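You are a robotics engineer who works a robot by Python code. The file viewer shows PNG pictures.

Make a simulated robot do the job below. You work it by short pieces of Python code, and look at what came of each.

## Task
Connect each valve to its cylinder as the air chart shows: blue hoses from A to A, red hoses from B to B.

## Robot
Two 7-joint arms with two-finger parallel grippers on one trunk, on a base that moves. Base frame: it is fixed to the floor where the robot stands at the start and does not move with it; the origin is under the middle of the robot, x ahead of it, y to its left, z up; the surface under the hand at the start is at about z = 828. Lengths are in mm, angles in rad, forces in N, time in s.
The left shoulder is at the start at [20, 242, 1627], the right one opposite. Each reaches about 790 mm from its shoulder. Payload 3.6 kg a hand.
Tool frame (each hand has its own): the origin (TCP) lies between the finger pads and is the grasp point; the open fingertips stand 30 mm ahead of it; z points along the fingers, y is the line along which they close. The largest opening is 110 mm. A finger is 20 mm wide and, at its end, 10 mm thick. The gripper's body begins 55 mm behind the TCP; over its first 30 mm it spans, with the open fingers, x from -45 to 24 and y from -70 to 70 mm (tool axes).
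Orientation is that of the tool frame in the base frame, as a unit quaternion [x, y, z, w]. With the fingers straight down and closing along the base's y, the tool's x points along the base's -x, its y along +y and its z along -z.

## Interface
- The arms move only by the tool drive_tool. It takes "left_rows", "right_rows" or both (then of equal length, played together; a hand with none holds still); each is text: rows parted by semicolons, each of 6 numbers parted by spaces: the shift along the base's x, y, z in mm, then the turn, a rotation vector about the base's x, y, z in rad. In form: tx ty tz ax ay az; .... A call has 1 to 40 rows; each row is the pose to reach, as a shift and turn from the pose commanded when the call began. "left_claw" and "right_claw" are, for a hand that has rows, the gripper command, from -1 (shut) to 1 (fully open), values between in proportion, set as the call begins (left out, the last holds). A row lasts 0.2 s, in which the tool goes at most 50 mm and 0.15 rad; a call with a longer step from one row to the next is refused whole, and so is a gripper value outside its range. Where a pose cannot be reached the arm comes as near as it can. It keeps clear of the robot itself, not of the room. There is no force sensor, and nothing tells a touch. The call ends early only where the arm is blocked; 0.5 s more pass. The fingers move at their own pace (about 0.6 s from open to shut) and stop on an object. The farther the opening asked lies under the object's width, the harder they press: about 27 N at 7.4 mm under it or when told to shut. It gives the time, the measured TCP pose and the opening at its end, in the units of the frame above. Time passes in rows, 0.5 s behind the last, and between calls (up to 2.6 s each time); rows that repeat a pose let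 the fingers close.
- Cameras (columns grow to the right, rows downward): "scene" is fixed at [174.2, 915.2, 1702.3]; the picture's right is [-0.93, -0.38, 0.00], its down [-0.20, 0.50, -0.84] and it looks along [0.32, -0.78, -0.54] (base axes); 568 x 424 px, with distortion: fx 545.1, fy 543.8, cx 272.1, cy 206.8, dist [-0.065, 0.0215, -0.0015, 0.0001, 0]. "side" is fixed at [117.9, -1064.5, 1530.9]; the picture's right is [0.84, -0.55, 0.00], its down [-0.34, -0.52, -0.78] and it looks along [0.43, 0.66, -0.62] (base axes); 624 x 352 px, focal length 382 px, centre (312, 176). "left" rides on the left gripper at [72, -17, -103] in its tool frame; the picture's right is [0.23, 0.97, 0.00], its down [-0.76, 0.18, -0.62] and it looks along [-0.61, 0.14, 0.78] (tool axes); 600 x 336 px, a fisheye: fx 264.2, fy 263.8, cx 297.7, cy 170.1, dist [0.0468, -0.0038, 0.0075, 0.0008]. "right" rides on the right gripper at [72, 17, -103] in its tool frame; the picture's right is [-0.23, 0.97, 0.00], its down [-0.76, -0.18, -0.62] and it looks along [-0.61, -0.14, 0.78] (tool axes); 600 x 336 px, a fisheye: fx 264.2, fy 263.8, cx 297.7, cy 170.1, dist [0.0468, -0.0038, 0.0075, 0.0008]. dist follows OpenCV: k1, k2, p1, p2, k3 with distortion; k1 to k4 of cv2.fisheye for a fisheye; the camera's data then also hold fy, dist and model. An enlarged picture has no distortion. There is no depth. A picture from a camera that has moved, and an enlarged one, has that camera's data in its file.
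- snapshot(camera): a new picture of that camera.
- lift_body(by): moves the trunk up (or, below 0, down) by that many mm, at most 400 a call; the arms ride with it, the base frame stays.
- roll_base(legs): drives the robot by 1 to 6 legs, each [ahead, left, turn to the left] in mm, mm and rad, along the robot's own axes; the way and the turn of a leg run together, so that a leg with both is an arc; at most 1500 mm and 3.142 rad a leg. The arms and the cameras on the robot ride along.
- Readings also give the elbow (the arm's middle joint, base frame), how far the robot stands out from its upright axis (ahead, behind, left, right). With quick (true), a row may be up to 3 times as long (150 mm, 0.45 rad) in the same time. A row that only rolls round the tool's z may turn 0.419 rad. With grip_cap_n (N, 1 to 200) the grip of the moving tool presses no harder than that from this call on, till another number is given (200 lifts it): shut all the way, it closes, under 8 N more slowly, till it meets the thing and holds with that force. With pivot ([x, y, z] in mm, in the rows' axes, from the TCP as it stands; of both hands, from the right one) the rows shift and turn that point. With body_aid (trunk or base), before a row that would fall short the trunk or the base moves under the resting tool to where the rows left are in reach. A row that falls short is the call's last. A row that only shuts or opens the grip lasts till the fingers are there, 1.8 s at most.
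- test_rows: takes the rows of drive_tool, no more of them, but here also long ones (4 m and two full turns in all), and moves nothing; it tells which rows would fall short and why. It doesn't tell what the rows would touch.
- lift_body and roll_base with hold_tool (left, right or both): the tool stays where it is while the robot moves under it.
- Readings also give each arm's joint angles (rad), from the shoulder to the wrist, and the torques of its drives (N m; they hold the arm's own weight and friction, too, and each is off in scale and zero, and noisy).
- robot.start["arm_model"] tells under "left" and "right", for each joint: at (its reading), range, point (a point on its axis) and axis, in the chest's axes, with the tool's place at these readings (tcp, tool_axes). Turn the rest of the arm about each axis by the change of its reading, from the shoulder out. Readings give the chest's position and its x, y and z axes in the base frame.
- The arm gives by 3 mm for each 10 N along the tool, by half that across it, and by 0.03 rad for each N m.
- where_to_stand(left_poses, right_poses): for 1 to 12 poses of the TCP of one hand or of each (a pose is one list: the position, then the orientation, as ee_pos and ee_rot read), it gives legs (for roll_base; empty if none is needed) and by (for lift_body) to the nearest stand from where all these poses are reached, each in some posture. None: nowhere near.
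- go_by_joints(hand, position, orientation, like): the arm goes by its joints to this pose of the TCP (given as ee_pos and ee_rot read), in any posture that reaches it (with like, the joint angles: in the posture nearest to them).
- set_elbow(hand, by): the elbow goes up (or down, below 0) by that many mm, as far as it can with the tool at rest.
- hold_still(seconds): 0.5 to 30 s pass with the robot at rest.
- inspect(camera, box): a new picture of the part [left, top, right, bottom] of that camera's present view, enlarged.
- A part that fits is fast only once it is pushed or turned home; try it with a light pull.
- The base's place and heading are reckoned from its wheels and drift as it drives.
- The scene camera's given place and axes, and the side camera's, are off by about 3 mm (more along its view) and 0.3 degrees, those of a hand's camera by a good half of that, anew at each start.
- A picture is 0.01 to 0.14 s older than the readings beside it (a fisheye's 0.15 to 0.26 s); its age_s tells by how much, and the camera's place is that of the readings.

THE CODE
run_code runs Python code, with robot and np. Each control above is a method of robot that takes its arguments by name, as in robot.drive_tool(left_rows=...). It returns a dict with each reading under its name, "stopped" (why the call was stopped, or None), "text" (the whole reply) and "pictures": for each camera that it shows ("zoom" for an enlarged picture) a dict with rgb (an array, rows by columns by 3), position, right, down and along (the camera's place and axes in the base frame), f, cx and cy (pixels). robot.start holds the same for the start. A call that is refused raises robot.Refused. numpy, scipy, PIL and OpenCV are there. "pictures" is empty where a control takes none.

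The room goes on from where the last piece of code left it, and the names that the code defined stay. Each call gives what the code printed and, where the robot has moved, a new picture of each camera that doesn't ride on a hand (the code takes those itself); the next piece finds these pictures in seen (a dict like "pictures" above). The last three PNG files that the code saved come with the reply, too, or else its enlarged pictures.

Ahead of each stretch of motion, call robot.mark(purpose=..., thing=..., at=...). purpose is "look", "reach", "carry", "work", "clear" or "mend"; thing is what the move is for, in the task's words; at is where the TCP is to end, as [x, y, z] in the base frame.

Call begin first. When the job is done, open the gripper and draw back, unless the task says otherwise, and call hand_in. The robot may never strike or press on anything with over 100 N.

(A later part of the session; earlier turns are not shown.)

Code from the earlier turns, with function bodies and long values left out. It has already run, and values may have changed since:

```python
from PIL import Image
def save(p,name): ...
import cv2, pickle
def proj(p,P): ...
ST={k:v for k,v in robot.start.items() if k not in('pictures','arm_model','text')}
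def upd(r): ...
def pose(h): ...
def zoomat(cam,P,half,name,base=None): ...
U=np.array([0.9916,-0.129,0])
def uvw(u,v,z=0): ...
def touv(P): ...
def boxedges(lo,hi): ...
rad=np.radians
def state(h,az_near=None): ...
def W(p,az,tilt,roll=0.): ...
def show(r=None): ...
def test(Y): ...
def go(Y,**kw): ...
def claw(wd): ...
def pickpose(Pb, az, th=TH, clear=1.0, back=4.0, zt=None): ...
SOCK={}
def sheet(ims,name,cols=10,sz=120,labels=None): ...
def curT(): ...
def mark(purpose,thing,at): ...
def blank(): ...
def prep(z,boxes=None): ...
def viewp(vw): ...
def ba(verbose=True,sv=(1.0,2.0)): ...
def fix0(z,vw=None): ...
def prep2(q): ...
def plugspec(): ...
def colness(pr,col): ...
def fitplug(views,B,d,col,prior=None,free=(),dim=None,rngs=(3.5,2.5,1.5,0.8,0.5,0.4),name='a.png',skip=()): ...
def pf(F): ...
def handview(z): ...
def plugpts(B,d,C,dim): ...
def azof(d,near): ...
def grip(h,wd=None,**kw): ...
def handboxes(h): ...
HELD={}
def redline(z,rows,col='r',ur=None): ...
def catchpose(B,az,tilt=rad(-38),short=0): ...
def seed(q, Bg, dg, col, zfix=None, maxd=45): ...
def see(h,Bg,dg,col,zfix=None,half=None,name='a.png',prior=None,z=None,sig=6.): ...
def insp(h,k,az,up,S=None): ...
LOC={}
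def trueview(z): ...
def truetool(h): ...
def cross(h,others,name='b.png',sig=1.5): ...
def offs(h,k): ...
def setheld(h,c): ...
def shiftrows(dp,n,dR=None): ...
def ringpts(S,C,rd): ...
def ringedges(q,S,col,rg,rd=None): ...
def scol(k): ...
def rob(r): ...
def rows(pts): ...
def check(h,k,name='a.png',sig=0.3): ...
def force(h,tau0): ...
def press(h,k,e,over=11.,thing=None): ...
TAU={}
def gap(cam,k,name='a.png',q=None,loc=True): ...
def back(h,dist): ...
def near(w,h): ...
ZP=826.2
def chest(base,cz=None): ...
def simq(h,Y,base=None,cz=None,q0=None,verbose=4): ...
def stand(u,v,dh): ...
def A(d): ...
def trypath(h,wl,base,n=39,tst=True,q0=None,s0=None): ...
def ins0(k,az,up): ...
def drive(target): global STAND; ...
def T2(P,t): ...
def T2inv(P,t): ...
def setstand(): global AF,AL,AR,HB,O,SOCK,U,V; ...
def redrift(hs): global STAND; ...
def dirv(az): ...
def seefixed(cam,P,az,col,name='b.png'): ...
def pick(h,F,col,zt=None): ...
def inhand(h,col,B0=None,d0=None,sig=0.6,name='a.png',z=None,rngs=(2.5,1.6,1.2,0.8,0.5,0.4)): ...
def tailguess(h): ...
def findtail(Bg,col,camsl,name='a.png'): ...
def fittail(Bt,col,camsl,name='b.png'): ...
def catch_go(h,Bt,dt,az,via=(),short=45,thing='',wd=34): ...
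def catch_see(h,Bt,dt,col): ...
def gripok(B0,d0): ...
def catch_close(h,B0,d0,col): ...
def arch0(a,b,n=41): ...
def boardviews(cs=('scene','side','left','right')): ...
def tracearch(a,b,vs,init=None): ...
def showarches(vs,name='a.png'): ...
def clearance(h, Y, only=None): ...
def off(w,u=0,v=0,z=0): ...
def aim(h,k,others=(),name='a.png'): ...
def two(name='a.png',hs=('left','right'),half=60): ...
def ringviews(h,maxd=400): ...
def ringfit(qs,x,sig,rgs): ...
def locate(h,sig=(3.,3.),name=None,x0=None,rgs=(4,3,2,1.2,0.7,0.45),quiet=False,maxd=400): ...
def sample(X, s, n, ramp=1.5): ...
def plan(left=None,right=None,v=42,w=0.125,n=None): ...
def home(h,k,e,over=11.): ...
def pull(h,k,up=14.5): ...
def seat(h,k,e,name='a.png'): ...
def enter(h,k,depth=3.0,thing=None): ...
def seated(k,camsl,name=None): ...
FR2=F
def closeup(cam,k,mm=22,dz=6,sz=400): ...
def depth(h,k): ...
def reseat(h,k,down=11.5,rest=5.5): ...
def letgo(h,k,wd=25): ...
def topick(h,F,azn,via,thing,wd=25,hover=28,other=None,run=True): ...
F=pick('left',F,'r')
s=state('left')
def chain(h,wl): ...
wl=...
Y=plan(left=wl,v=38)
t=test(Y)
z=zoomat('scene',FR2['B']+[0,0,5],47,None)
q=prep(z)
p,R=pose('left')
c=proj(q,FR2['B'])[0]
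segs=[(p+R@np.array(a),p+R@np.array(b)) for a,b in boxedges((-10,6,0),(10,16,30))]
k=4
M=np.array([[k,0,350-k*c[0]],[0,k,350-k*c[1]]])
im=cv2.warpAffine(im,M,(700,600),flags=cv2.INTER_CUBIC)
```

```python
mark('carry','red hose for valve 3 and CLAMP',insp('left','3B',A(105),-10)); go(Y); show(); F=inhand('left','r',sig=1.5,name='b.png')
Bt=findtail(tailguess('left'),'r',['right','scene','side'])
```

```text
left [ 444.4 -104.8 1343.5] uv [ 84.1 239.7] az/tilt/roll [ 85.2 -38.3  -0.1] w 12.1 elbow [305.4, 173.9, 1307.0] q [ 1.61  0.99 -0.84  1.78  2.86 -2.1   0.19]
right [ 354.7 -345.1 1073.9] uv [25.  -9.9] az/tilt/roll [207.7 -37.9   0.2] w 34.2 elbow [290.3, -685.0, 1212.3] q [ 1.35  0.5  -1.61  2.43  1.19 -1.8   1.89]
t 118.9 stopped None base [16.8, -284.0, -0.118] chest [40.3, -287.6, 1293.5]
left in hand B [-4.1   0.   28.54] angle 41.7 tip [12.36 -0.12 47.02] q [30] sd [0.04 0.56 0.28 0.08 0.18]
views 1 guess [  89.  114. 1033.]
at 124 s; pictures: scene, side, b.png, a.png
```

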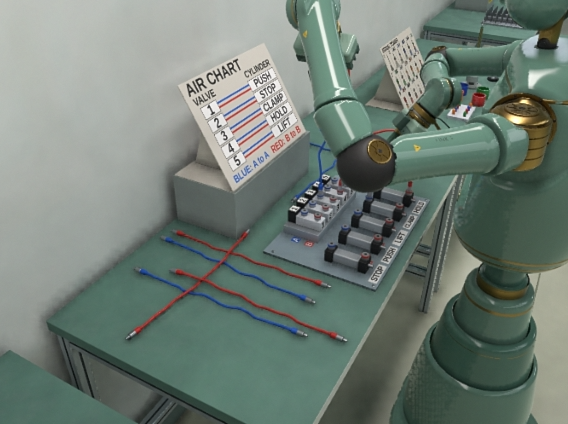

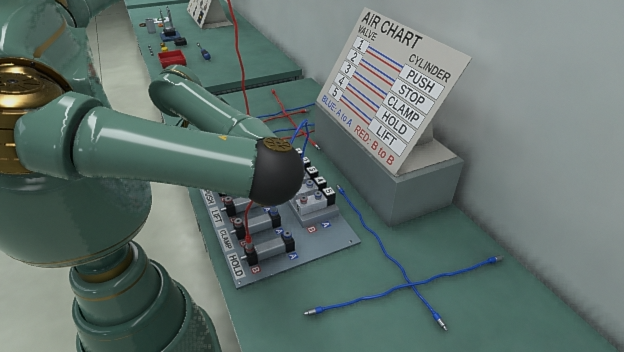

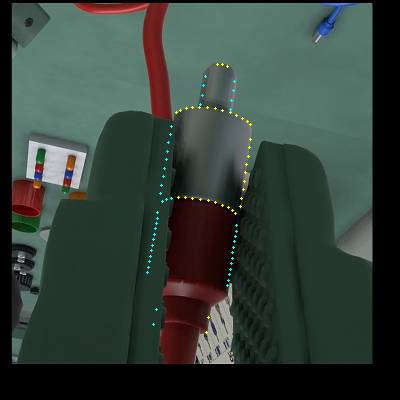

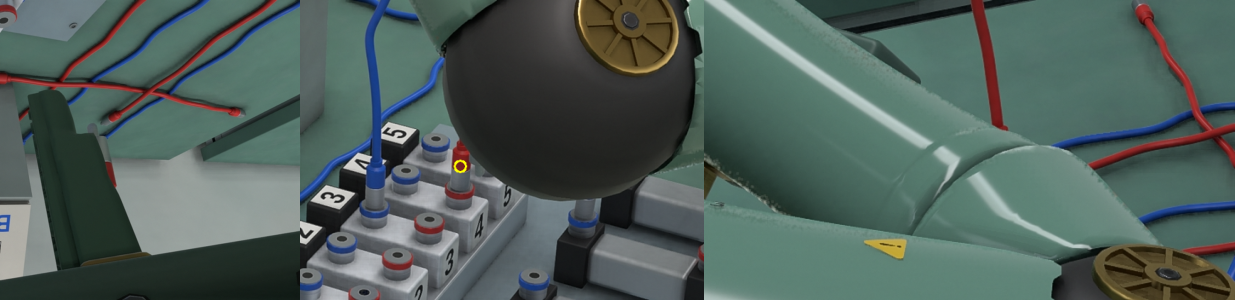

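```python
BG=np.array([0.6,0,24.])
Bg=tailguess('left')+15*U; azc=A(228); cp=near(catchpose(Bg,azc,short=65),'right'); mark('reach','red hose for valve 3 and CLAMP, second plug',catchpose(Bg,azc))
Y=plan(right=[cp],v=35); t=test(Y); print(t,clearance('right',Y['right']))
if t.startswith('every'):
    go(Y); F=see('right',Bg,[0,0,-1],'r',half=70,sig=25); print(touv(F['B'])); F=see('right',F['B'],F['d'],'r',sig=25); print(touv(F['B'])); save(F['z'],'b.png')
```

```text
every row is in reach {'4B-HOLD_B': '109(row 0,body) end 122', '3A-CLAMP_A': '106(row 0,fing) end 108'}
B [ 443.49 -245.43 1028.33] d [-0.016 -0.022 -1.   ] sd [0.47 0.31 0.23 0.18 0.23] q [59] {}
[ 100.682  100.06  1028.335]
B [ 443.3  -245.59 1028.4 ] d [-0.012 -0.02  -1.   ] sd [0.4  0.26 0.19 0.15 0.2 ] q [57] {}
[ 100.515   99.876 1028.398]
at 127 s; pictures: scene, side, a.png, b.png
```

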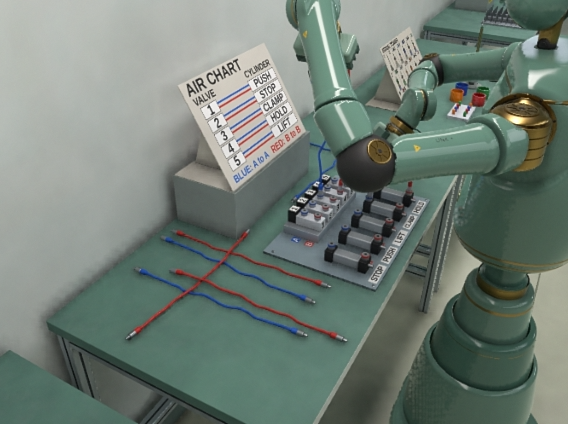

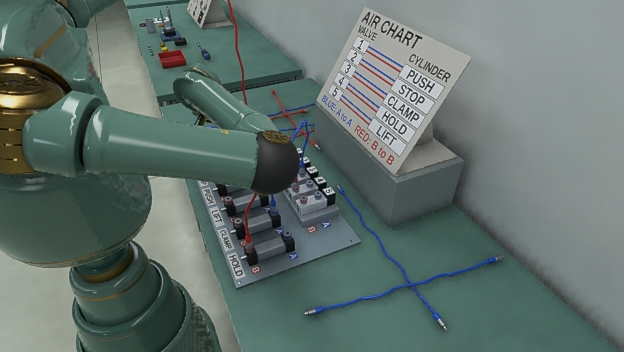

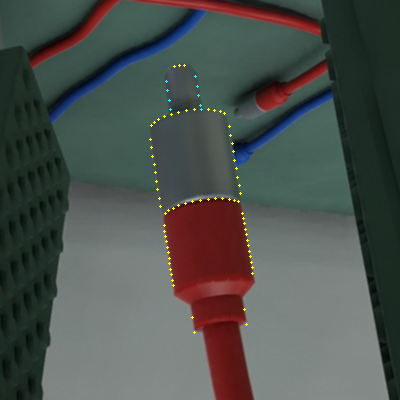

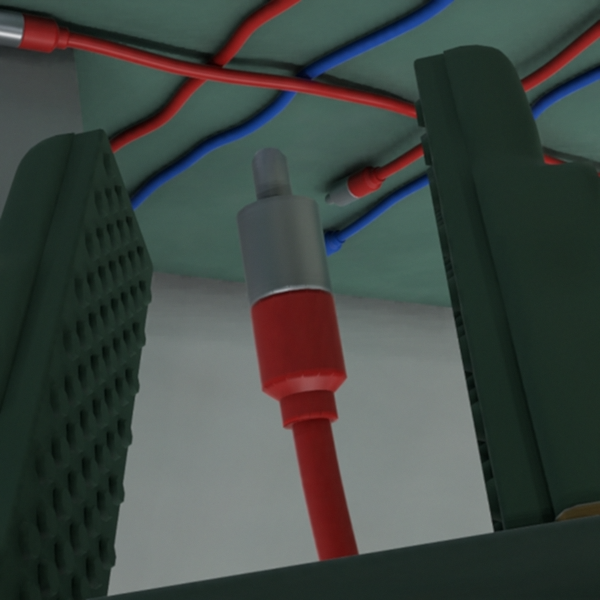

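```python
def catch_in(h,F,az,col,wd=30):
    lean=np.arctan2(F['d']@dirv(az),-F['d'][2]); cp=near(catchpose(F['B'],az,rad(-38)+lean),h)
    go(plan(**{h:[cp]},v=30),**{h+'_claw':claw(wd)}); F2,B0,d0=catch_see(h,F['B'],F['d'],col)
    if F2['qual'][0]>40 and gripok(B0,d0): catch_close(h,B0,d0,col); return True
    return False
if catch_in('right',F,azc,'r'):
    tl=near(insp('left','3B',A(108),8),'left'); tr=near(insp('right','CLAMP_B',A(200),8),'right')
    Y=plan(left=[off(tl,-20,70,130),off(tl,-3,10,25),tl],right=[off(tr,5,45,75),off(tr,-3,5,22),tr],v=36); t=test(Y); print(len(Y['left']),t)
    for h in Y: print(clearance(h,Y[h]))
    print([int(np.linalg.norm(a[:3]-b[:3])) for a,b in zip(Y['left'],Y['right'])])
```

```text
B [ 444.22 -244.77 1028.79] d [-0.017 -0.021 -1.   ] sd [0.26 0.18 0.17 0.11 0.14] q [66] {}
before closing [-1.02  0.12 25.61] [ 0.624 -0.005  0.781] 38.6
front corner over shoulder 4.7, axis inside the pad 9.8
width 12.2
right in hand B [ 0.03 -0.27 25.78] angle 38.7 tip [15.52 -0.33 45.09] q [31] sd [0.42 0.28 0.28 0.1  0.14]
16 right hand would fall short: row 8, 9, 10, 11, 12, 13, 14, 15, 16 (row 8: the arm would meet the robot's body; short by 9.0 mm and 0.017 rad; another posture of the arm reaches the last pose; with body_aid the robot looks for a place from which the rows are in reach)
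{'4B-HOLD_B': '38(row 15,fing) end 38', '3A-CLAMP_A': '12(row 15,fing) end 12'}
{'4B-HOLD_B': '33(row 15,body) end 33', '3A-CLAMP_A': '73(row 15,fing) end 73'}
[323, 300, 277, 258, 243, 232, 225, 221, 220, 220, 220, 219, 217, 214, 211, 211]
at 129 s; pictures: scene, side, b.png, a.png
```

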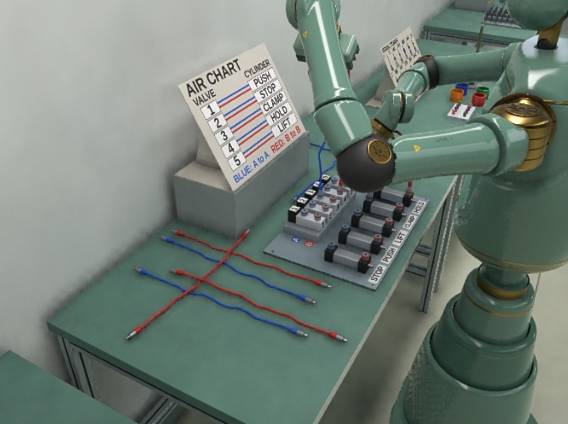

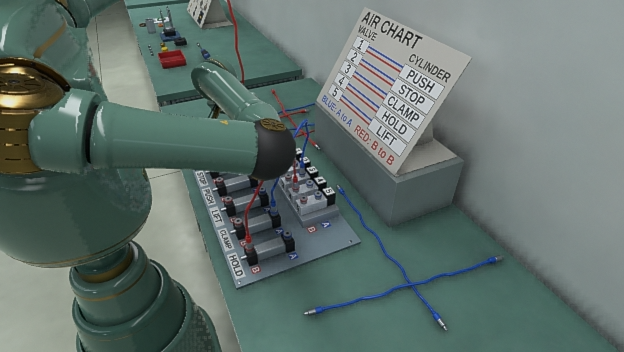

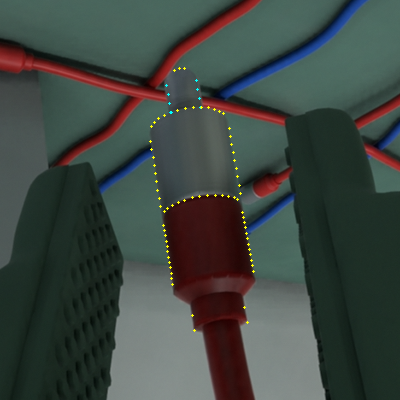

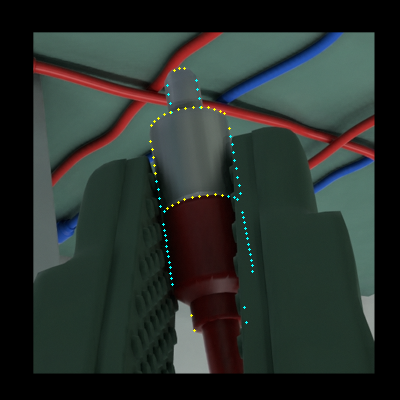

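```python
for az in(205,212,220,228):
    tr=near(insp('right','CLAMP_B',A(az),8),'right')
    Y=plan(right=[off(tr,35,35,60),off(tr,5,5,20),tr,off(tr,0,0,-30)],v=36); print(az,test(Y)[:130],clearance('right',Y['right'][:-2]))
blank()
```

```text
205 every row is in reach {'4B-HOLD_B': '27(row 8,body) end 27', '3A-CLAMP_A': '48(row 5,fing) end 71'}
212 every row is in reach {'4B-HOLD_B': '21(row 8,body) end 21', '3A-CLAMP_A': '47(row 5,fing) end 69'}
220 every row is in reach {'4B-HOLD_B': '12(row 8,body) end 12', '3A-CLAMP_A': '47(row 5,fing) end 66'}
228 every row is in reach {'4B-HOLD_B': '3(row 8,body) end 3', '3A-CLAMP_A': '47(row 5,fing) end 65'}
at 129 s; pictures: scene, side, n.png
```

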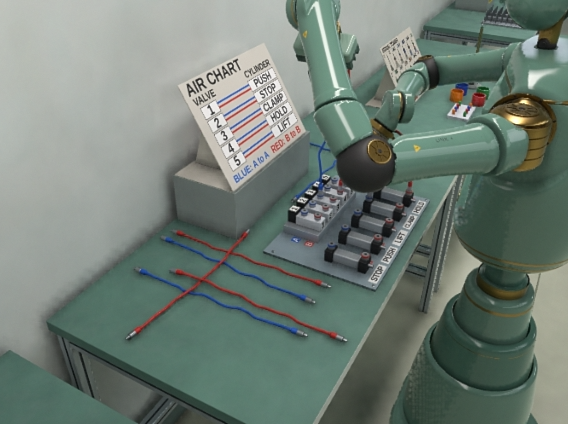

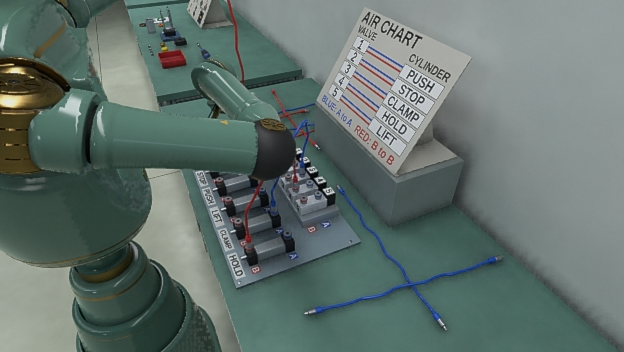

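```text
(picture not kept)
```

```python
def sight(kl,kr,extra_l=(),extra_r=(),name='b.png'):
    K={'left':kl,'right':kr}; ims=[]
    for h in K: locate(h,x0=LOC.get(h),quiet=True)
    for h,o,ex in(('left','right',extra_l),('right','left',extra_r)):
        if K[h] is None: continue
        inhand(h,HELD[h]['col'],sig=1.0,name=None); m=dict(HELD[h]); c=cross(h,[o]+list(ex),name=None); ims+=c['F']['ims']
        if c['F']['qual'][0]>=15 and max(c['F']['qual'][1:])>=12 and np.linalg.norm(c['tip']-m['tip'])<2: setheld(h,c)
        else: print('  keeping own view')
        offs(h,K[h])
    sheet(ims,name,cols=len(ims),sz=min(300,1200//len(ims)))
tr=near(insp('right','CLAMP_B',A(212),8),'right')
Y=plan(left=[off(tl,-20,70,130),off(tl,-3,10,25),tl],right=[off(tr,35,35,60),off(tr,5,5,20),tr],v=36); t=test(Y); print(t)
if t.startswith('every'):
    mark('carry','red hose to valve 3 B and CLAMP B',tl); go(Y); show(); sight('3B','CLAMP_B'); two()
```

```text
every row is in reach
left [ 494.3 -331.5  947.7] uv [161.8  21. ] az/tilt/roll [100.6 -41.7   0.4] w 12.1 elbow [307.1, 31.2, 1084.2] q [ 0.8   0.43 -1.04  1.6   1.42 -1.16 -0.1 ]
right [ 305.5 -426.   927.7] uv [-13.8 -96.3] az/tilt/roll [205.  -38.4  -0.4] w 12.2 elbow [177.8, -760.1, 1136.9] q [ 0.96  0.83 -1.85  2.39  0.44 -1.41  1.72]
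t 132.7 stopped None base [16.8, -284.0, -0.118] chest [41.0, -287.9, 1292.9]
left in hand B [-3.94 -0.02 28.32] angle 41.5 tip [12.47 -0.17 46.85] q [31] sd [0.16 0.48 0.22 0.11 0.14]
left ['right'] B [-3.96  0.08 28.39] angle 41.6 tip [12.49  0.08 46.89] q [22, 0] sd [0.23 0.76 0.34 0.16 0.19]
  keeping own view
left 3B tip-socket xyz [ 1.82 -0.28  8.62] toward camera -0.61 sideways -1.74 lean deg [-0.7 -0.4]
right in hand B [ 0.03 -0.2  25.86] angle 38.8 tip [15.54 -0.22 45.14] q [30] sd [0.46 0.15 0.25 0.12 0.11]
right ['left'] B [ 0.36 -0.18 25.1 ] angle 38.1 tip [15.63 -0.31 44.57] q [24, 28] sd [0.05 0.05 0.03 0.06 0.08]
right CLAMP_B tip-socket xyz [-0.61 -2.    8.4 ] toward camera 1.40 sideways 1.56 lean deg [0.3 0.3]
at 136 s; pictures: scene, side, b.png, a.png
```

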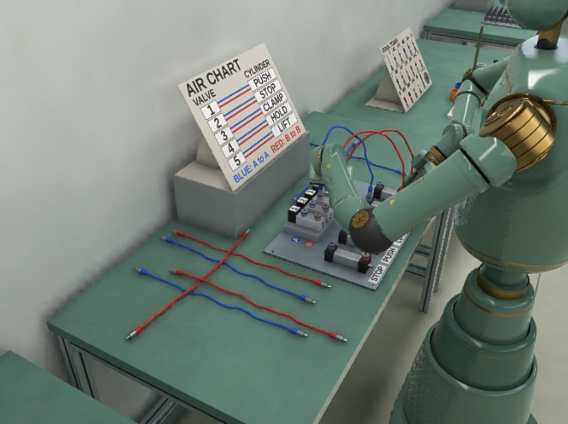

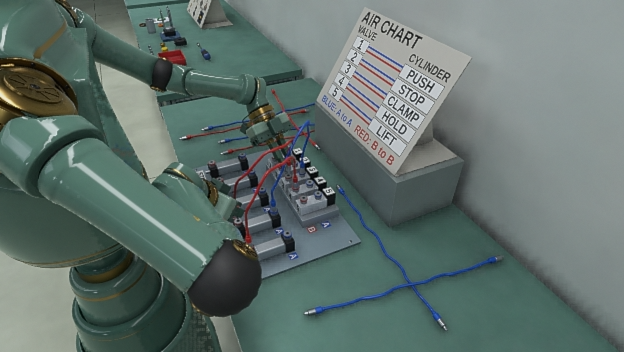

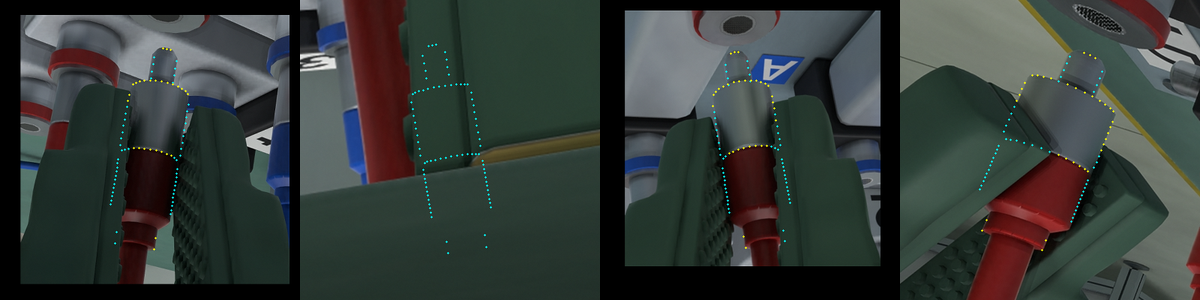

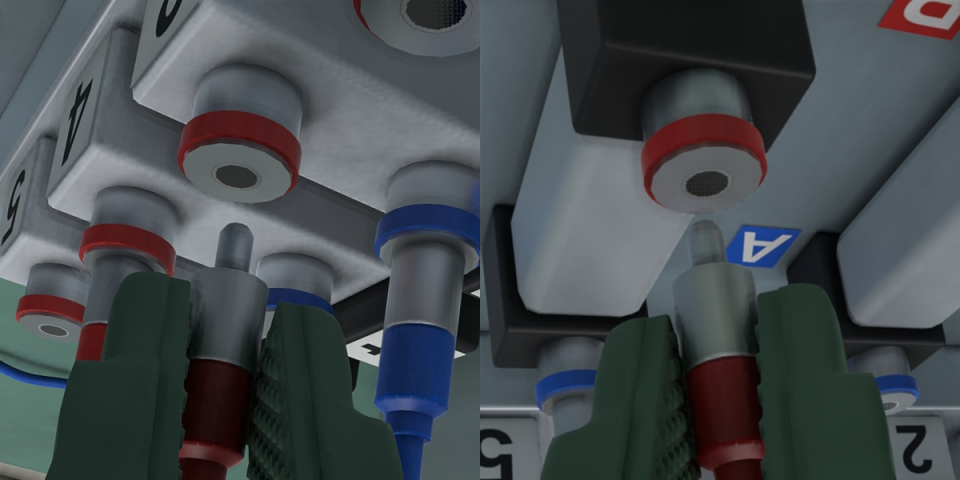

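```python
def presspull(h,k,e,over=12.,up=5.5):
    dz=e[2]+9.8+over; s=e[2]+9.8
    zs=[-dz*0.25,-dz*0.55,-dz*0.85,-dz,-dz+0.5,-s-4,-s+up-2,-s+up-0.2,-s+up]
    r=upd(robot.drive_tool(**{h+'_rows':rows([(0,0,z) for z in zs])}))
    if r['stopped']: print(r['text'])
    g0,g=depth(h,k); return g0,g,force(h,TAU[h])[0]
def insert(h,k,thing,wd=25,name='a.png',e=None):
    if e is None: e=enter(h,k,thing=thing)
    if not(e[2]<-1.0 and np.hypot(*e[:2])<1.3):
        print('NOT ENTERED'); two(name,hs=(h,),half=45); return False
    g0,g,f=presspull(h,k,e); ims=[closeup(h,k,sz=300)]; ok=g0<2.3 and g<2.4 and f[2]>5
    if ok:
        if g0>0.45: g0,g=reseat(h,k)
        else: upd(robot.drive_tool(**{h+'_rows':rows([(0,0,-z) for z in(4,6,6.2)])})); g0,g=depth(h,k)
        ok=g0<0.6
        if ok: letgo(h,k,wd); gap(h,k,name=None)
        ims.append(closeup(h,k,sz=300))
    Image.fromarray(np.hstack(ims)).save(name); print(k,'FAST' if ok else 'NOT SURE'); return ok
c=cross('left',['side'],name='b.png')
if c['F']['qual'][1]>=12 and np.linalg.norm(c['tip']-HELD['left']['tip'])<1.5: setheld('left',c)
ok=insert('left','3B','red hose plug into valve 3 B')
```

```text
left ['side'] B [-3.93  0.14 28.31] angle 41.5 tip [12.47  0.19 46.84] q [22, 25] sd [0.06 0.12 0.05 0.09 0.1 ]
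left 3B tip-socket xyz [ 2.17 -0.21  8.62] toward camera -0.61 sideways -2.10 lean deg [-0.2 -0.4]
left 3B tip-socket xyz [ 0.29  0.35 -1.7 ] toward camera 0.29 sideways -0.35 lean deg [-0.2 -0.5]
force [ 1.1 -0.7 -3.6]
left 3B gap 0.09 q [9] sd 0.04
   by hand -0.28 force [-0.2  0.7  6.1]
left 3B gap 0.43 q [9] sd 0.04
   by hand 0.11 force [-0.5  1.6 -2.1]
left 3B gap 0.32 q [37] sd 0.03
3B FAST
at 140 s; pictures: scene, side, b.png, a.png
```

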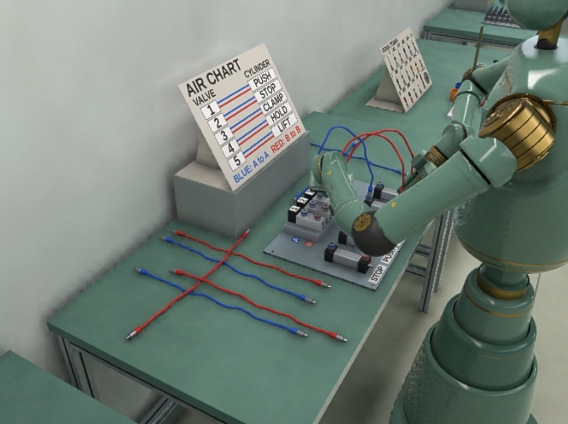

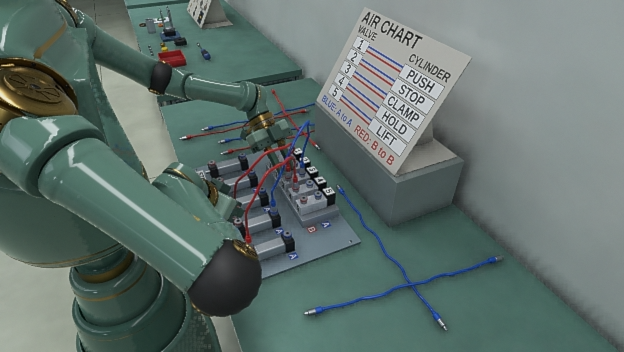

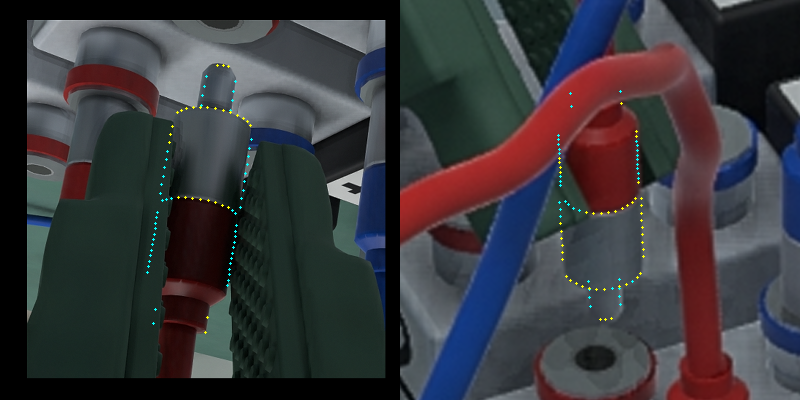

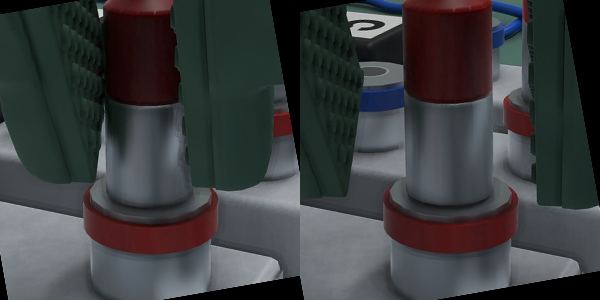

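```python
presspull.__defaults__=(12.,6.2)
def insert(h,k,thing,wd=25,name='a.png',e=None):
    if e is None: e=enter(h,k,thing=thing)
    if not(e[2]<-1.0 and np.hypot(*e[:2])<1.3):
        print('NOT ENTERED'); two(name,hs=(h,),half=45); return False
    g0,g,f=presspull(h,k,e); ims=[closeup(h,k,sz=300)]; ok=g0<2.3 and g<2.5 and f[2]>5
    if ok:
        if g0>0.45: g0,g=reseat(h,k,12.2,6.4)
        else: upd(robot.drive_tool(**{h+'_rows':rows([(0,0,-z) for z in(4,6.5,6.8)])})); g0,g=depth(h,k)
        ok=g0<0.6
        if ok: letgo(h,k,wd); gap(h,k,name=None)
        ims.append(closeup(h,k,sz=300))
    Image.fromarray(np.hstack(ims)).save(name); print(k,'FAST' if ok else 'NOT SURE'); return ok
sight(None,'CLAMP_B'); ok=insert('right','CLAMP_B','red hose plug into CLAMP B',wd=30)
```

```text
right in hand B [ 0.19 -0.17 25.44] angle 38.5 tip [15.61 -0.21 44.81] q [28] sd [0.47 0.16 0.26 0.13 0.12]
right ['left'] B [ 0.38 -0.15 25.01] angle 38.1 tip [15.64 -0.27 44.49] q [25, 30] sd [0.05 0.05 0.03 0.05 0.08]
right CLAMP_B tip-socket xyz [-0.69 -1.94  8.34] toward camera 1.44 sideways 1.46 lean deg [0.3 0.3]
right CLAMP_B tip-socket xyz [-0.69 -1.94  8.34] toward camera 1.44 sideways 1.46 lean deg [0.3 0.3]
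right CLAMP_B tip-socket xyz [-0.07 -0.09 -1.36] toward camera 0.10 sideways 0.06 lean deg [0.3 0.4]
force [ 2.6  0.8 -4.2]
right CLAMP_B gap 1.29 q [9] sd 0.04
   by hand 0.31 force [-3.7 -3.3 10.5]
right CLAMP_B gap 2.40 q [8] sd 0.04
   by hand 1.56 force [-1.5 -1.1 -8.5]
CLAMP_B NOT SURE
at 144 s; pictures: scene, side, b.png, a.png
```

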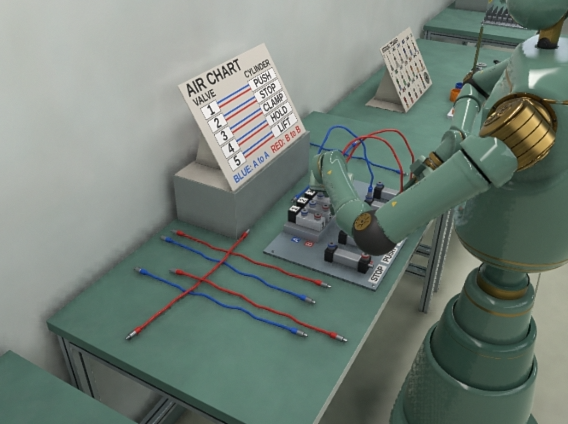

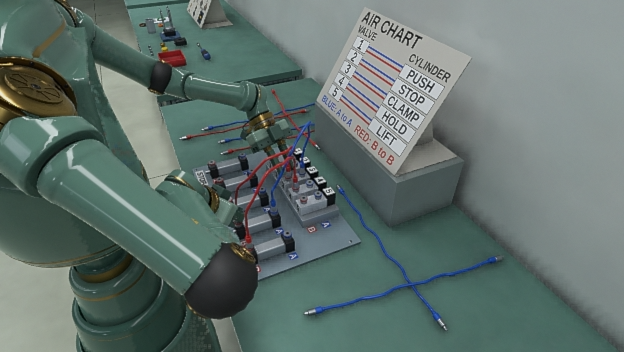

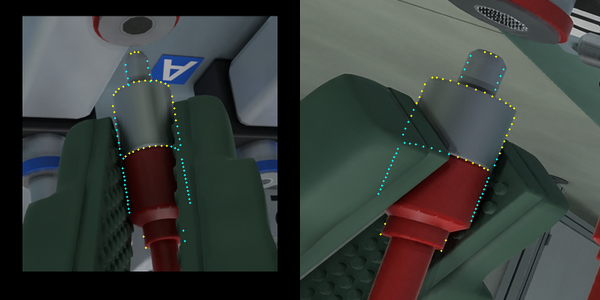

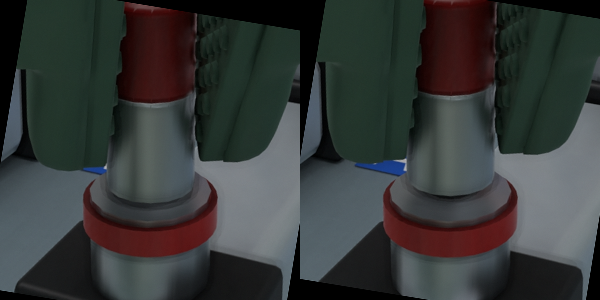

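```python
upd(robot.hold_still(seconds=0.5)); depth('right','CLAMP_B'); locate('left',x0=LOC['left'],quiet=True); Fa=seated('CLAMP_B',['left','right'])
H0=dict(HELD['right']); c=cross('right',['left'],name=None); print(H0['B'],force('right',TAU['right']))
Image.fromarray(np.hstack([closeup('left','CLAMP_B'),closeup('right','CLAMP_B'),closeup('left','3B')])).save('a.png')
```

```text
right CLAMP_B gap 2.31 q [9] sd 0.04
   by hand 1.51 force [-1.2 -1.  -8.8]
CLAMP_B gap 1.86 lean [-3.   5.4] q [7, 5] sd 0.05
right ['left'] B [ 0.57 -0.2  24.62] angle 38.1 tip [15.83 -0.3  44.11] q [24, 24] sd [0.05 0.05 0.03 0.06 0.08]
[ 0.378 -0.147 25.008] (array([-1.25 , -1.029, -8.829]), array([-0.36,  0.31,  1.11, -0.01,  0.15,  0.08,  0.01]))
at 144 s; pictures: scene, side, a.png
```

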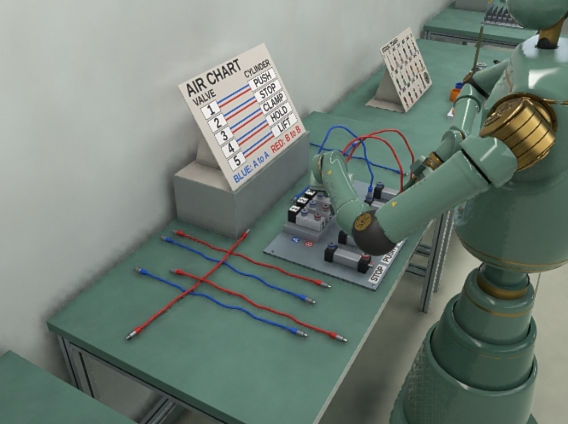

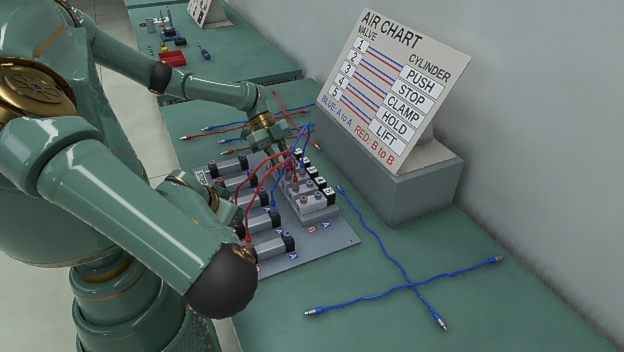

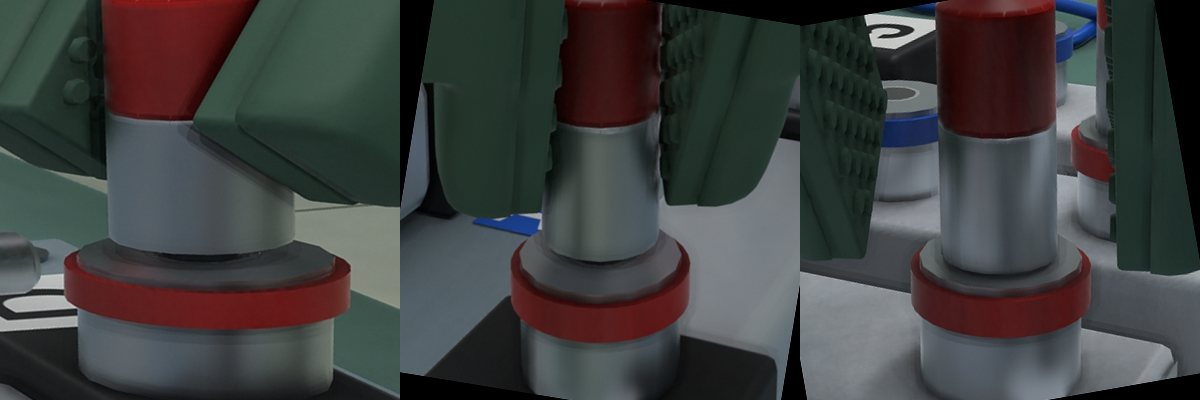

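```python
setheld('right',c)
upd(robot.drive_tool(right_rows=rows([(0,0,z) for z in(3.5,6.5,8.4,8.6,8.6,8.6,8.6)]))); depth('right','CLAMP_B'); locate('left',x0=LOC['left'],quiet=True)
Image.fromarray(np.hstack([closeup('left','CLAMP_B'),closeup('right','CLAMP_B')])).save('a.png'); show()
```

```text
right CLAMP_B gap 6.88 q [9] sd 0.04
   by hand 6.17 force [-3.1  0.7  3.7]
left [ 494.3 -331.1  927.2] uv [161.8  21.4] az/tilt/roll [100.7 -41.5   0.5] w 25.1 elbow [299.3, 28.5, 1077.8] q [ 0.78  0.41 -1.04  1.55  1.4  -1.11 -0.15]
right [ 305.6 -424.9  916.3] uv [-13.8 -95.2] az/tilt/roll [204.9 -38.4  -0.2] w 12.2 elbow [180.0, -755.7, 1130.4] q [ 0.93  0.81 -1.84  2.35  0.4  -1.39  1.72]
t 145.9 stopped None base [16.8, -284.0, -0.118] chest [41.0, -287.8, 1293.3]
at 146 s; pictures: scene, side, a.png
```

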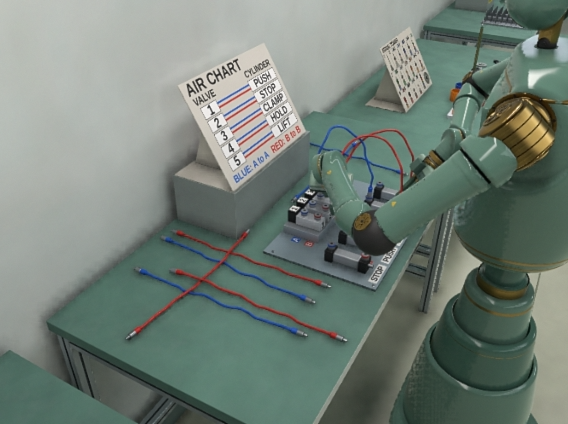

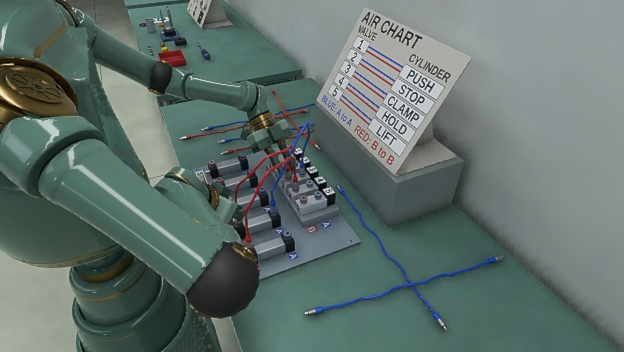

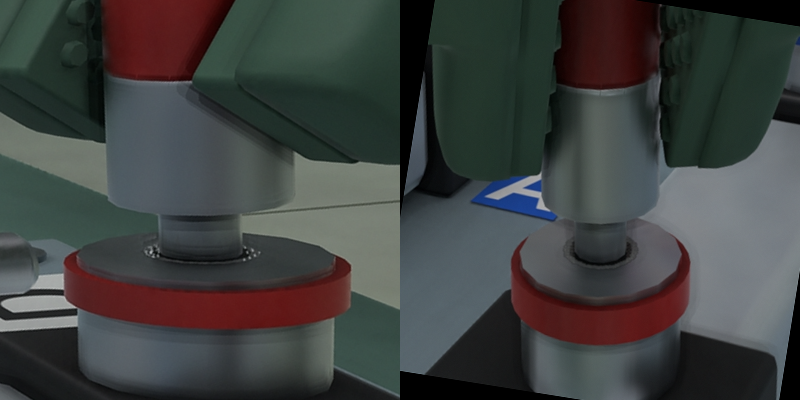

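```python
mark('mend','red hose plug into CLAMP B',pose('right')[0]-[0,0,6.3])
upd(robot.drive_tool(right_rows=rows([(0,0,z) for z in(3,5,5.3)]))); locate('right',x0=LOC['right'],quiet=True); inhand('right','r',sig=0.5,name=None); locate('left',x0=LOC['left'],quiet=True); c=cross('right',['left'],name=None); setheld('right',c)
e=enter('right','CLAMP_B',depth=3.,thing='red hose plug into CLAMP B'); cmd=3.
for dz in(4,4,4,4):
    upd(robot.drive_tool(right_rows=rows([(0,0,-dz*f) for f in(0.7,1,1)]))); cmd+=dz; print('cmd depth',cmd,end=' '); locate('right',x0=LOC['right'],quiet=True); p,R=truetool('right')
    print('gap %.2f'%((p+R@HELD['right']['tip']-SOCK['CLAMP_B'])[2]+9.8),'TCP z',ST['right_ee_pos'][2],'F',force('right',TAU['right'])[0].round(1),'t',ST['time_s'])
locate('left',x0=LOC['left'],quiet=True); Image.fromarray(np.hstack([closeup('left','CLAMP_B'),closeup('right','CLAMP_B')])).save('a.png')
```

```text
right in hand B [ 0.05 -0.15 24.6 ] angle 39.9 tip [15.94 -0.14 43.58] q [32] sd [0.33 0.11 0.18 0.12 0.11]
right ['left'] B [ 0.01 -0.17 24.67] angle 39.8 tip [15.86 -0.22 43.67] q [23, 29] sd [0.06 0.05 0.03 0.06 0.08]
right CLAMP_B tip-socket xyz [-0.81 -0.06  2.01] toward camera 0.76 sideways -0.29 lean deg [-1.4 -0.3]
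right CLAMP_B tip-socket xyz [-0.15  0.14 -0.27] toward camera 0.08 sideways -0.19 lean deg [ 0.3 -0.2]
force [ 0.6  0.7 -3.6]
cmd depth 7.0 gap 5.97 TCP z 914.9 F [ 2.1  1.7 -8.2] t 148.3
cmd depth 11.0 gap 4.17 TCP z 913.9 F [  2.2   1.7 -14.7] t 148.9
cmd depth 15.0 gap -0.11 TCP z 910.0 F [  1.6   1.7 -12.7] t 149.6
cmd depth 19.0 gap -0.29 TCP z 909.9 F [  2.3   3.3 -25.6] t 150.3
at 150 s; pictures: scene, side, a.png
```

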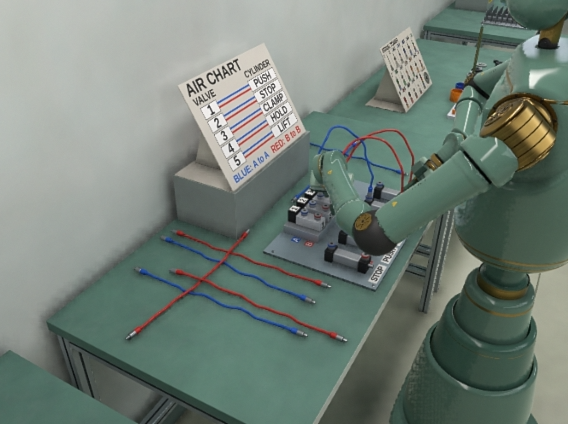

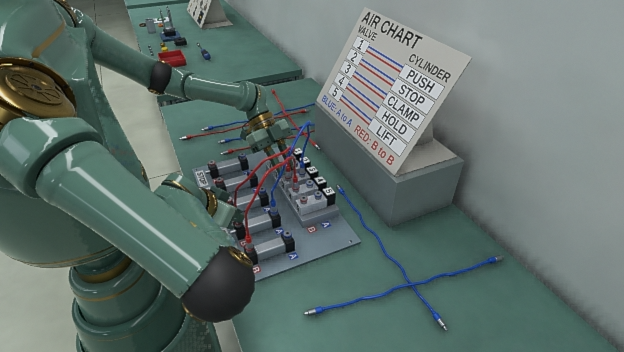

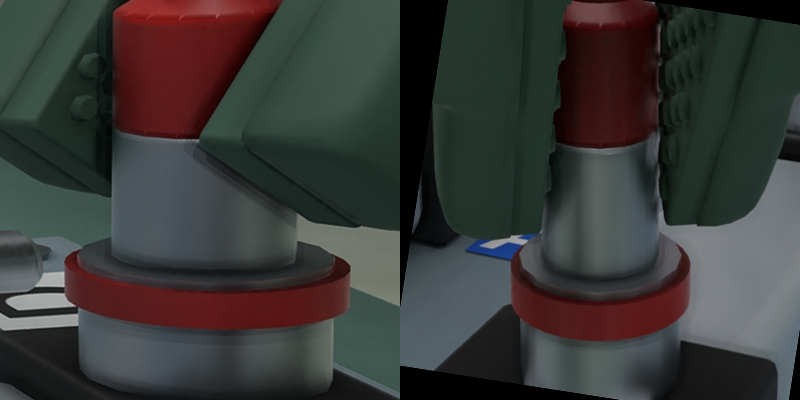

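```python
upd(robot.drive_tool(right_rows=rows([(0,0,z) for z in(6,10.5,11.5,11.5)]))); g0,g=depth('right','CLAMP_B')
if g0<0.5:
    upd(robot.drive_tool(right_rows=rows([(0,0,-2.5),(0,0,-2.8)]))); letgo('right','CLAMP_B',30)
    locate('left',x0=LOC['left'],quiet=True); locate('right',x0=LOC['right'],quiet=True); Fa=seated('CLAMP_B',['left','right']); Fb=seated('3B',['left','side'])
    Image.fromarray(np.hstack([closeup('left','CLAMP_B',sz=300),closeup('right','CLAMP_B',sz=300),closeup('left','3B',sz=300),closeup('left','3A',sz=300)])).save('b.png')
vs=boardviews()
for a,b in(('3B','CLAMP_B'),('3A','CLAMP_A'),('4B','HOLD_B')):
    P=tracearch(a,b,vs); print(a,np.array([touv(p) for p in P[::5]]).round().astype(int).tolist())
showarches(vs)
```

```text
right CLAMP_B gap -0.11 q [8] sd 0.04
   by hand -0.25 force [2.3 0.7 7.2]
CLAMP_B gap -0.00 lean [0.2 0.2] q [45, 49] sd 0.02
3B gap 0.35 lean [-0.7 -1. ] q [56, 40] sd 0.04
3B [[168, 0, 931], [161, -16, 978], [160, -46, 1018], [144, -83, 1044], [103, -108, 1051], [58, -112, 1034], [23, -104, 1001], [4, -91, 959], [0, -88, 911]]
3A [[208, 0, 931], [217, -7, 982], [220, -18, 1031], [209, -43, 1071], [178, -79, 1076], [144, -96, 1046], [118, -99, 1004], [98, -92, 959], [91, -88, 911]]
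4B [[168, -50, 931], [161, -63, 979], [147, -91, 1017], [124, -124, 1045], [87, -154, 1059], [45, -173, 1046], [16, -178, 1007], [1, -176, 961], [0, -176, 911]]
at 152 s; pictures: scene, side, b.png, a.png
```

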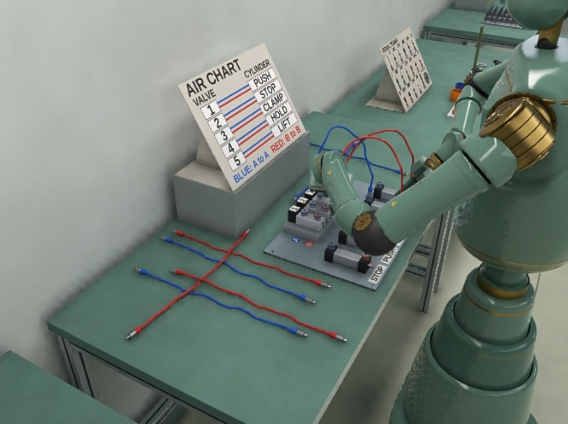

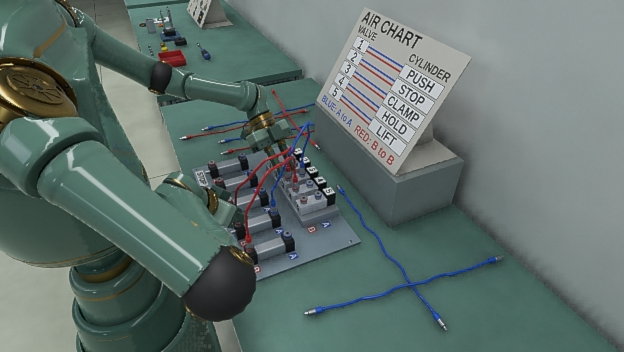

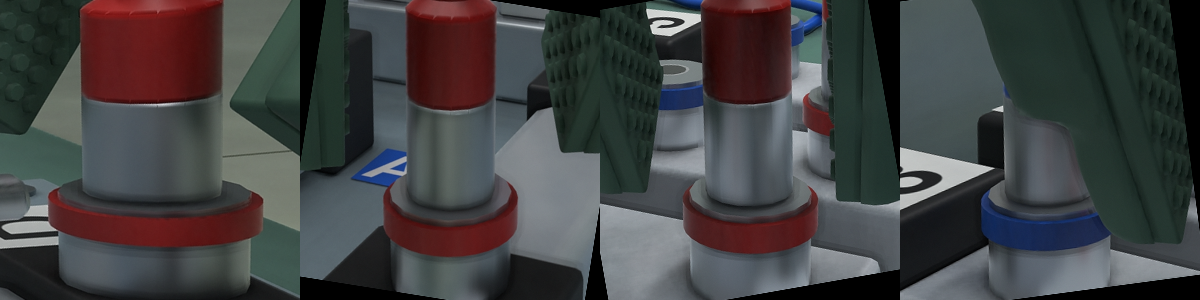

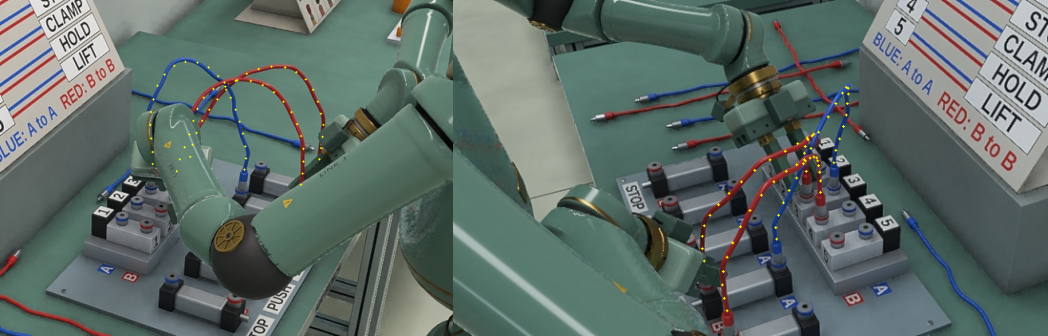

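```python
def presspull(h,k,e,over=11.,up=2.6,cmd=3.):
    s=9.8-cmd; dz=s+over
    zs=[-dz*0.28,-dz*0.6,-dz*0.9,-dz,-dz+0.5,-s-3.5,-s+up-0.6,-s+up,-s+up]
    r=upd(robot.drive_tool(**{h+'_rows':rows([(0,0,z) for z in zs])}))
    if r['stopped']: print(r['text'])
    g0,g=depth(h,k); return g0,g,force(h,TAU[h])[0]
def insert(h,k,thing,wd=25,name='a.png',e=None):
    if e is None: e=enter(h,k,thing=thing)
    if not(e[2]<-0.2 and np.hypot(*e[:2])<0.9):
        print('NOT ENTERED'); two(name,hs=(h,),half=45); return False
    g0,g,f=presspull(h,k,e); ims=[closeup(h,k,sz=300)]; ok=g0<1.9 and g<2.3
    if ok:
        if g0>0.3: g0,g=reseat(h,k,10.,3.4)
        else: upd(robot.drive_tool(**{h+'_rows':rows([(0,0,-2.9),(0,0,-3.2)])})); g0,g=depth(h,k)
        if g0>0.45: g0,g=reseat(h,k,7.5,0.)
        ok=g0<0.6
        if ok: letgo(h,k,wd); gap(h,k,name=None)
        ims.append(closeup(h,k,sz=300))
    Image.fromarray(np.hstack(ims)).save(name); print(k,'FAST' if ok else 'NOT SURE'); return ok
FR3=seefixed('scene',T2([356.6,88.8,826.2],curT()),A(180),'r',name='b.png')
wr=chain('right',[back('right',38),W(uvw(-25,-95,1050),A(218),rad(-36)),W(uvw(20,-125,1150),A(240),rad(-38)),W(uvw(105,-150,1170),A(262),rad(-38))])
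print(clearance('right',plan(right=wr)['right'][3:]))
if topick('left',FR3,A(180),[back('left',65),W(uvw(90,250,1010),A(140),rad(5))],'red hose for valve 5 and LIFT, first plug',wd=25,other=dict(right=wr)):
    show(); F=see('left',FR3['B'],FR3['d'],'r',zfix=ZP,sig=2.5)
```

```text
scene [-34.3 420.5 826.2] az 177.5 [47]
{'4B-HOLD_B': '64(row 0,fing) end 79', '3A-CLAMP_A': '94(row 9,fing) end 94', '3B-CLAMP_B': '15(row 0,fing) end 91'}
21 right hand would fall short: row 4, 5, 6, 7, 8, 9, 10, 11, 12, 13, 14, 15, 16, 17, 18, 19, 20 (row 4: joint 4 at its end (1 is at the shoulder); short by 19.0 mm and 0.017 rad; another posture of the arm reaches the last pose; with body_aid the robot looks for a place from which the rows are in reach) {'4B-HOLD_B': '145(row 0,fing) end 419', '3A-CLAMP_A': '115(row 0,fing) end 376', '3B-CLAMP_B': '101(row 0,fing) end 371'}
at 152 s; pictures: scene, side, b.png
```

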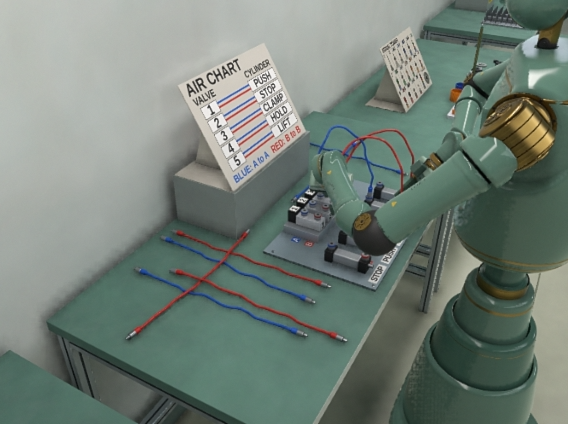

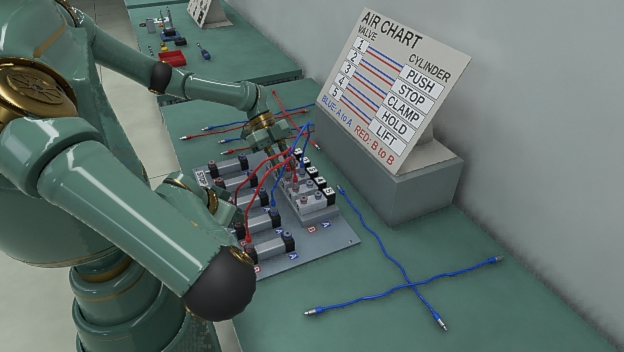

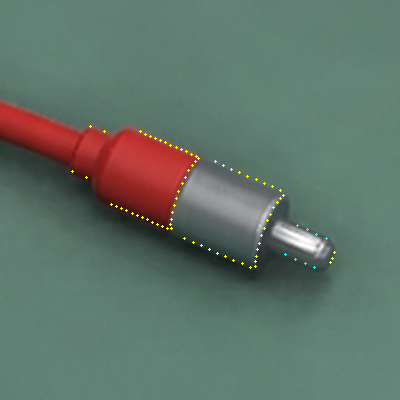

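```python
for w1,w2 in [(W(uvw(-15,-85,1040),A(222),rad(-15)),W(uvw(35,-95,1140),A(245),rad(-18))),(W(uvw(-10,-70,1040),A(230),rad(-10)),W(uvw(45,-80,1145),A(250),rad(-15)))]:
    wr=chain('right',[back('right',28),w1,w2,W(uvw(110,-140,1170),A(262),rad(-38))]); Yr=plan(right=wr); t=test(Yr); print(t[:150],clearance('right',Yr['right'][3:]))
    if t.startswith('every'): break
if t.startswith('every') and topick('left',FR3,A(180),[back('left',65),W(uvw(90,250,1010),A(140),rad(5))],'red hose for valve 5 and LIFT, first plug',wd=25,other=dict(right=wr)):
    show(); F=see('left',FR3['B'],FR3['d'],'r',zfix=ZP,sig=2.5)
else: blank()
```

```text
right hand would fall short: row 3, 4 (row 3: joint 4 at its end (1 is at the shoulder); short by 11.0 mm and 0.052 rad; another posture of the arm re {'4B-HOLD_B': '46(row 0,body) end 81', '3A-CLAMP_A': '87(row 11,fing) end 87', '3B-CLAMP_B': '1(row 0,fing) end 88'}
every row is in reach {'4B-HOLD_B': '45(row 0,body) end 81', '3A-CLAMP_A': '85(row 9,fing) end 87', '3B-CLAMP_B': '-1(row 0,fing) end 88'}
21 every row is in reach {'4B-HOLD_B': '145(row 0,fing) end 419', '3A-CLAMP_A': '115(row 0,fing) end 376', '3B-CLAMP_B': '101(row 0,fing) end 371'}
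left [369.5  86.8 874.8] uv [-14.1 420.5] az/tilt/roll [170.1  49.7   0. ] w 25.1 elbow [296.7, 148.9, 1171.2] q [ 1.06  0.88 -1.66  1.21  2.45 -2.23  1.08]
right [ 422.8 -484.7 1170.5] uv [ 109.9 -139.9] az/tilt/roll [254.9 -38.1   0. ] w 30.2 elbow [191.3, -795.4, 1243.2] q [ 1.33  0.98 -1.09  2.03  2.2  -1.46 -0.01]
t 157.1 stopped None base [16.8, -284.0, -0.118] chest [40.0, -287.7, 1292.9]
B [347.14  91.36 823.91] d [-0.986  0.167 -0.028] sd [0.17 0.08 0.45 0.19 0.11] q [69] {}
at 157 s; pictures: scene, side, a.png
```

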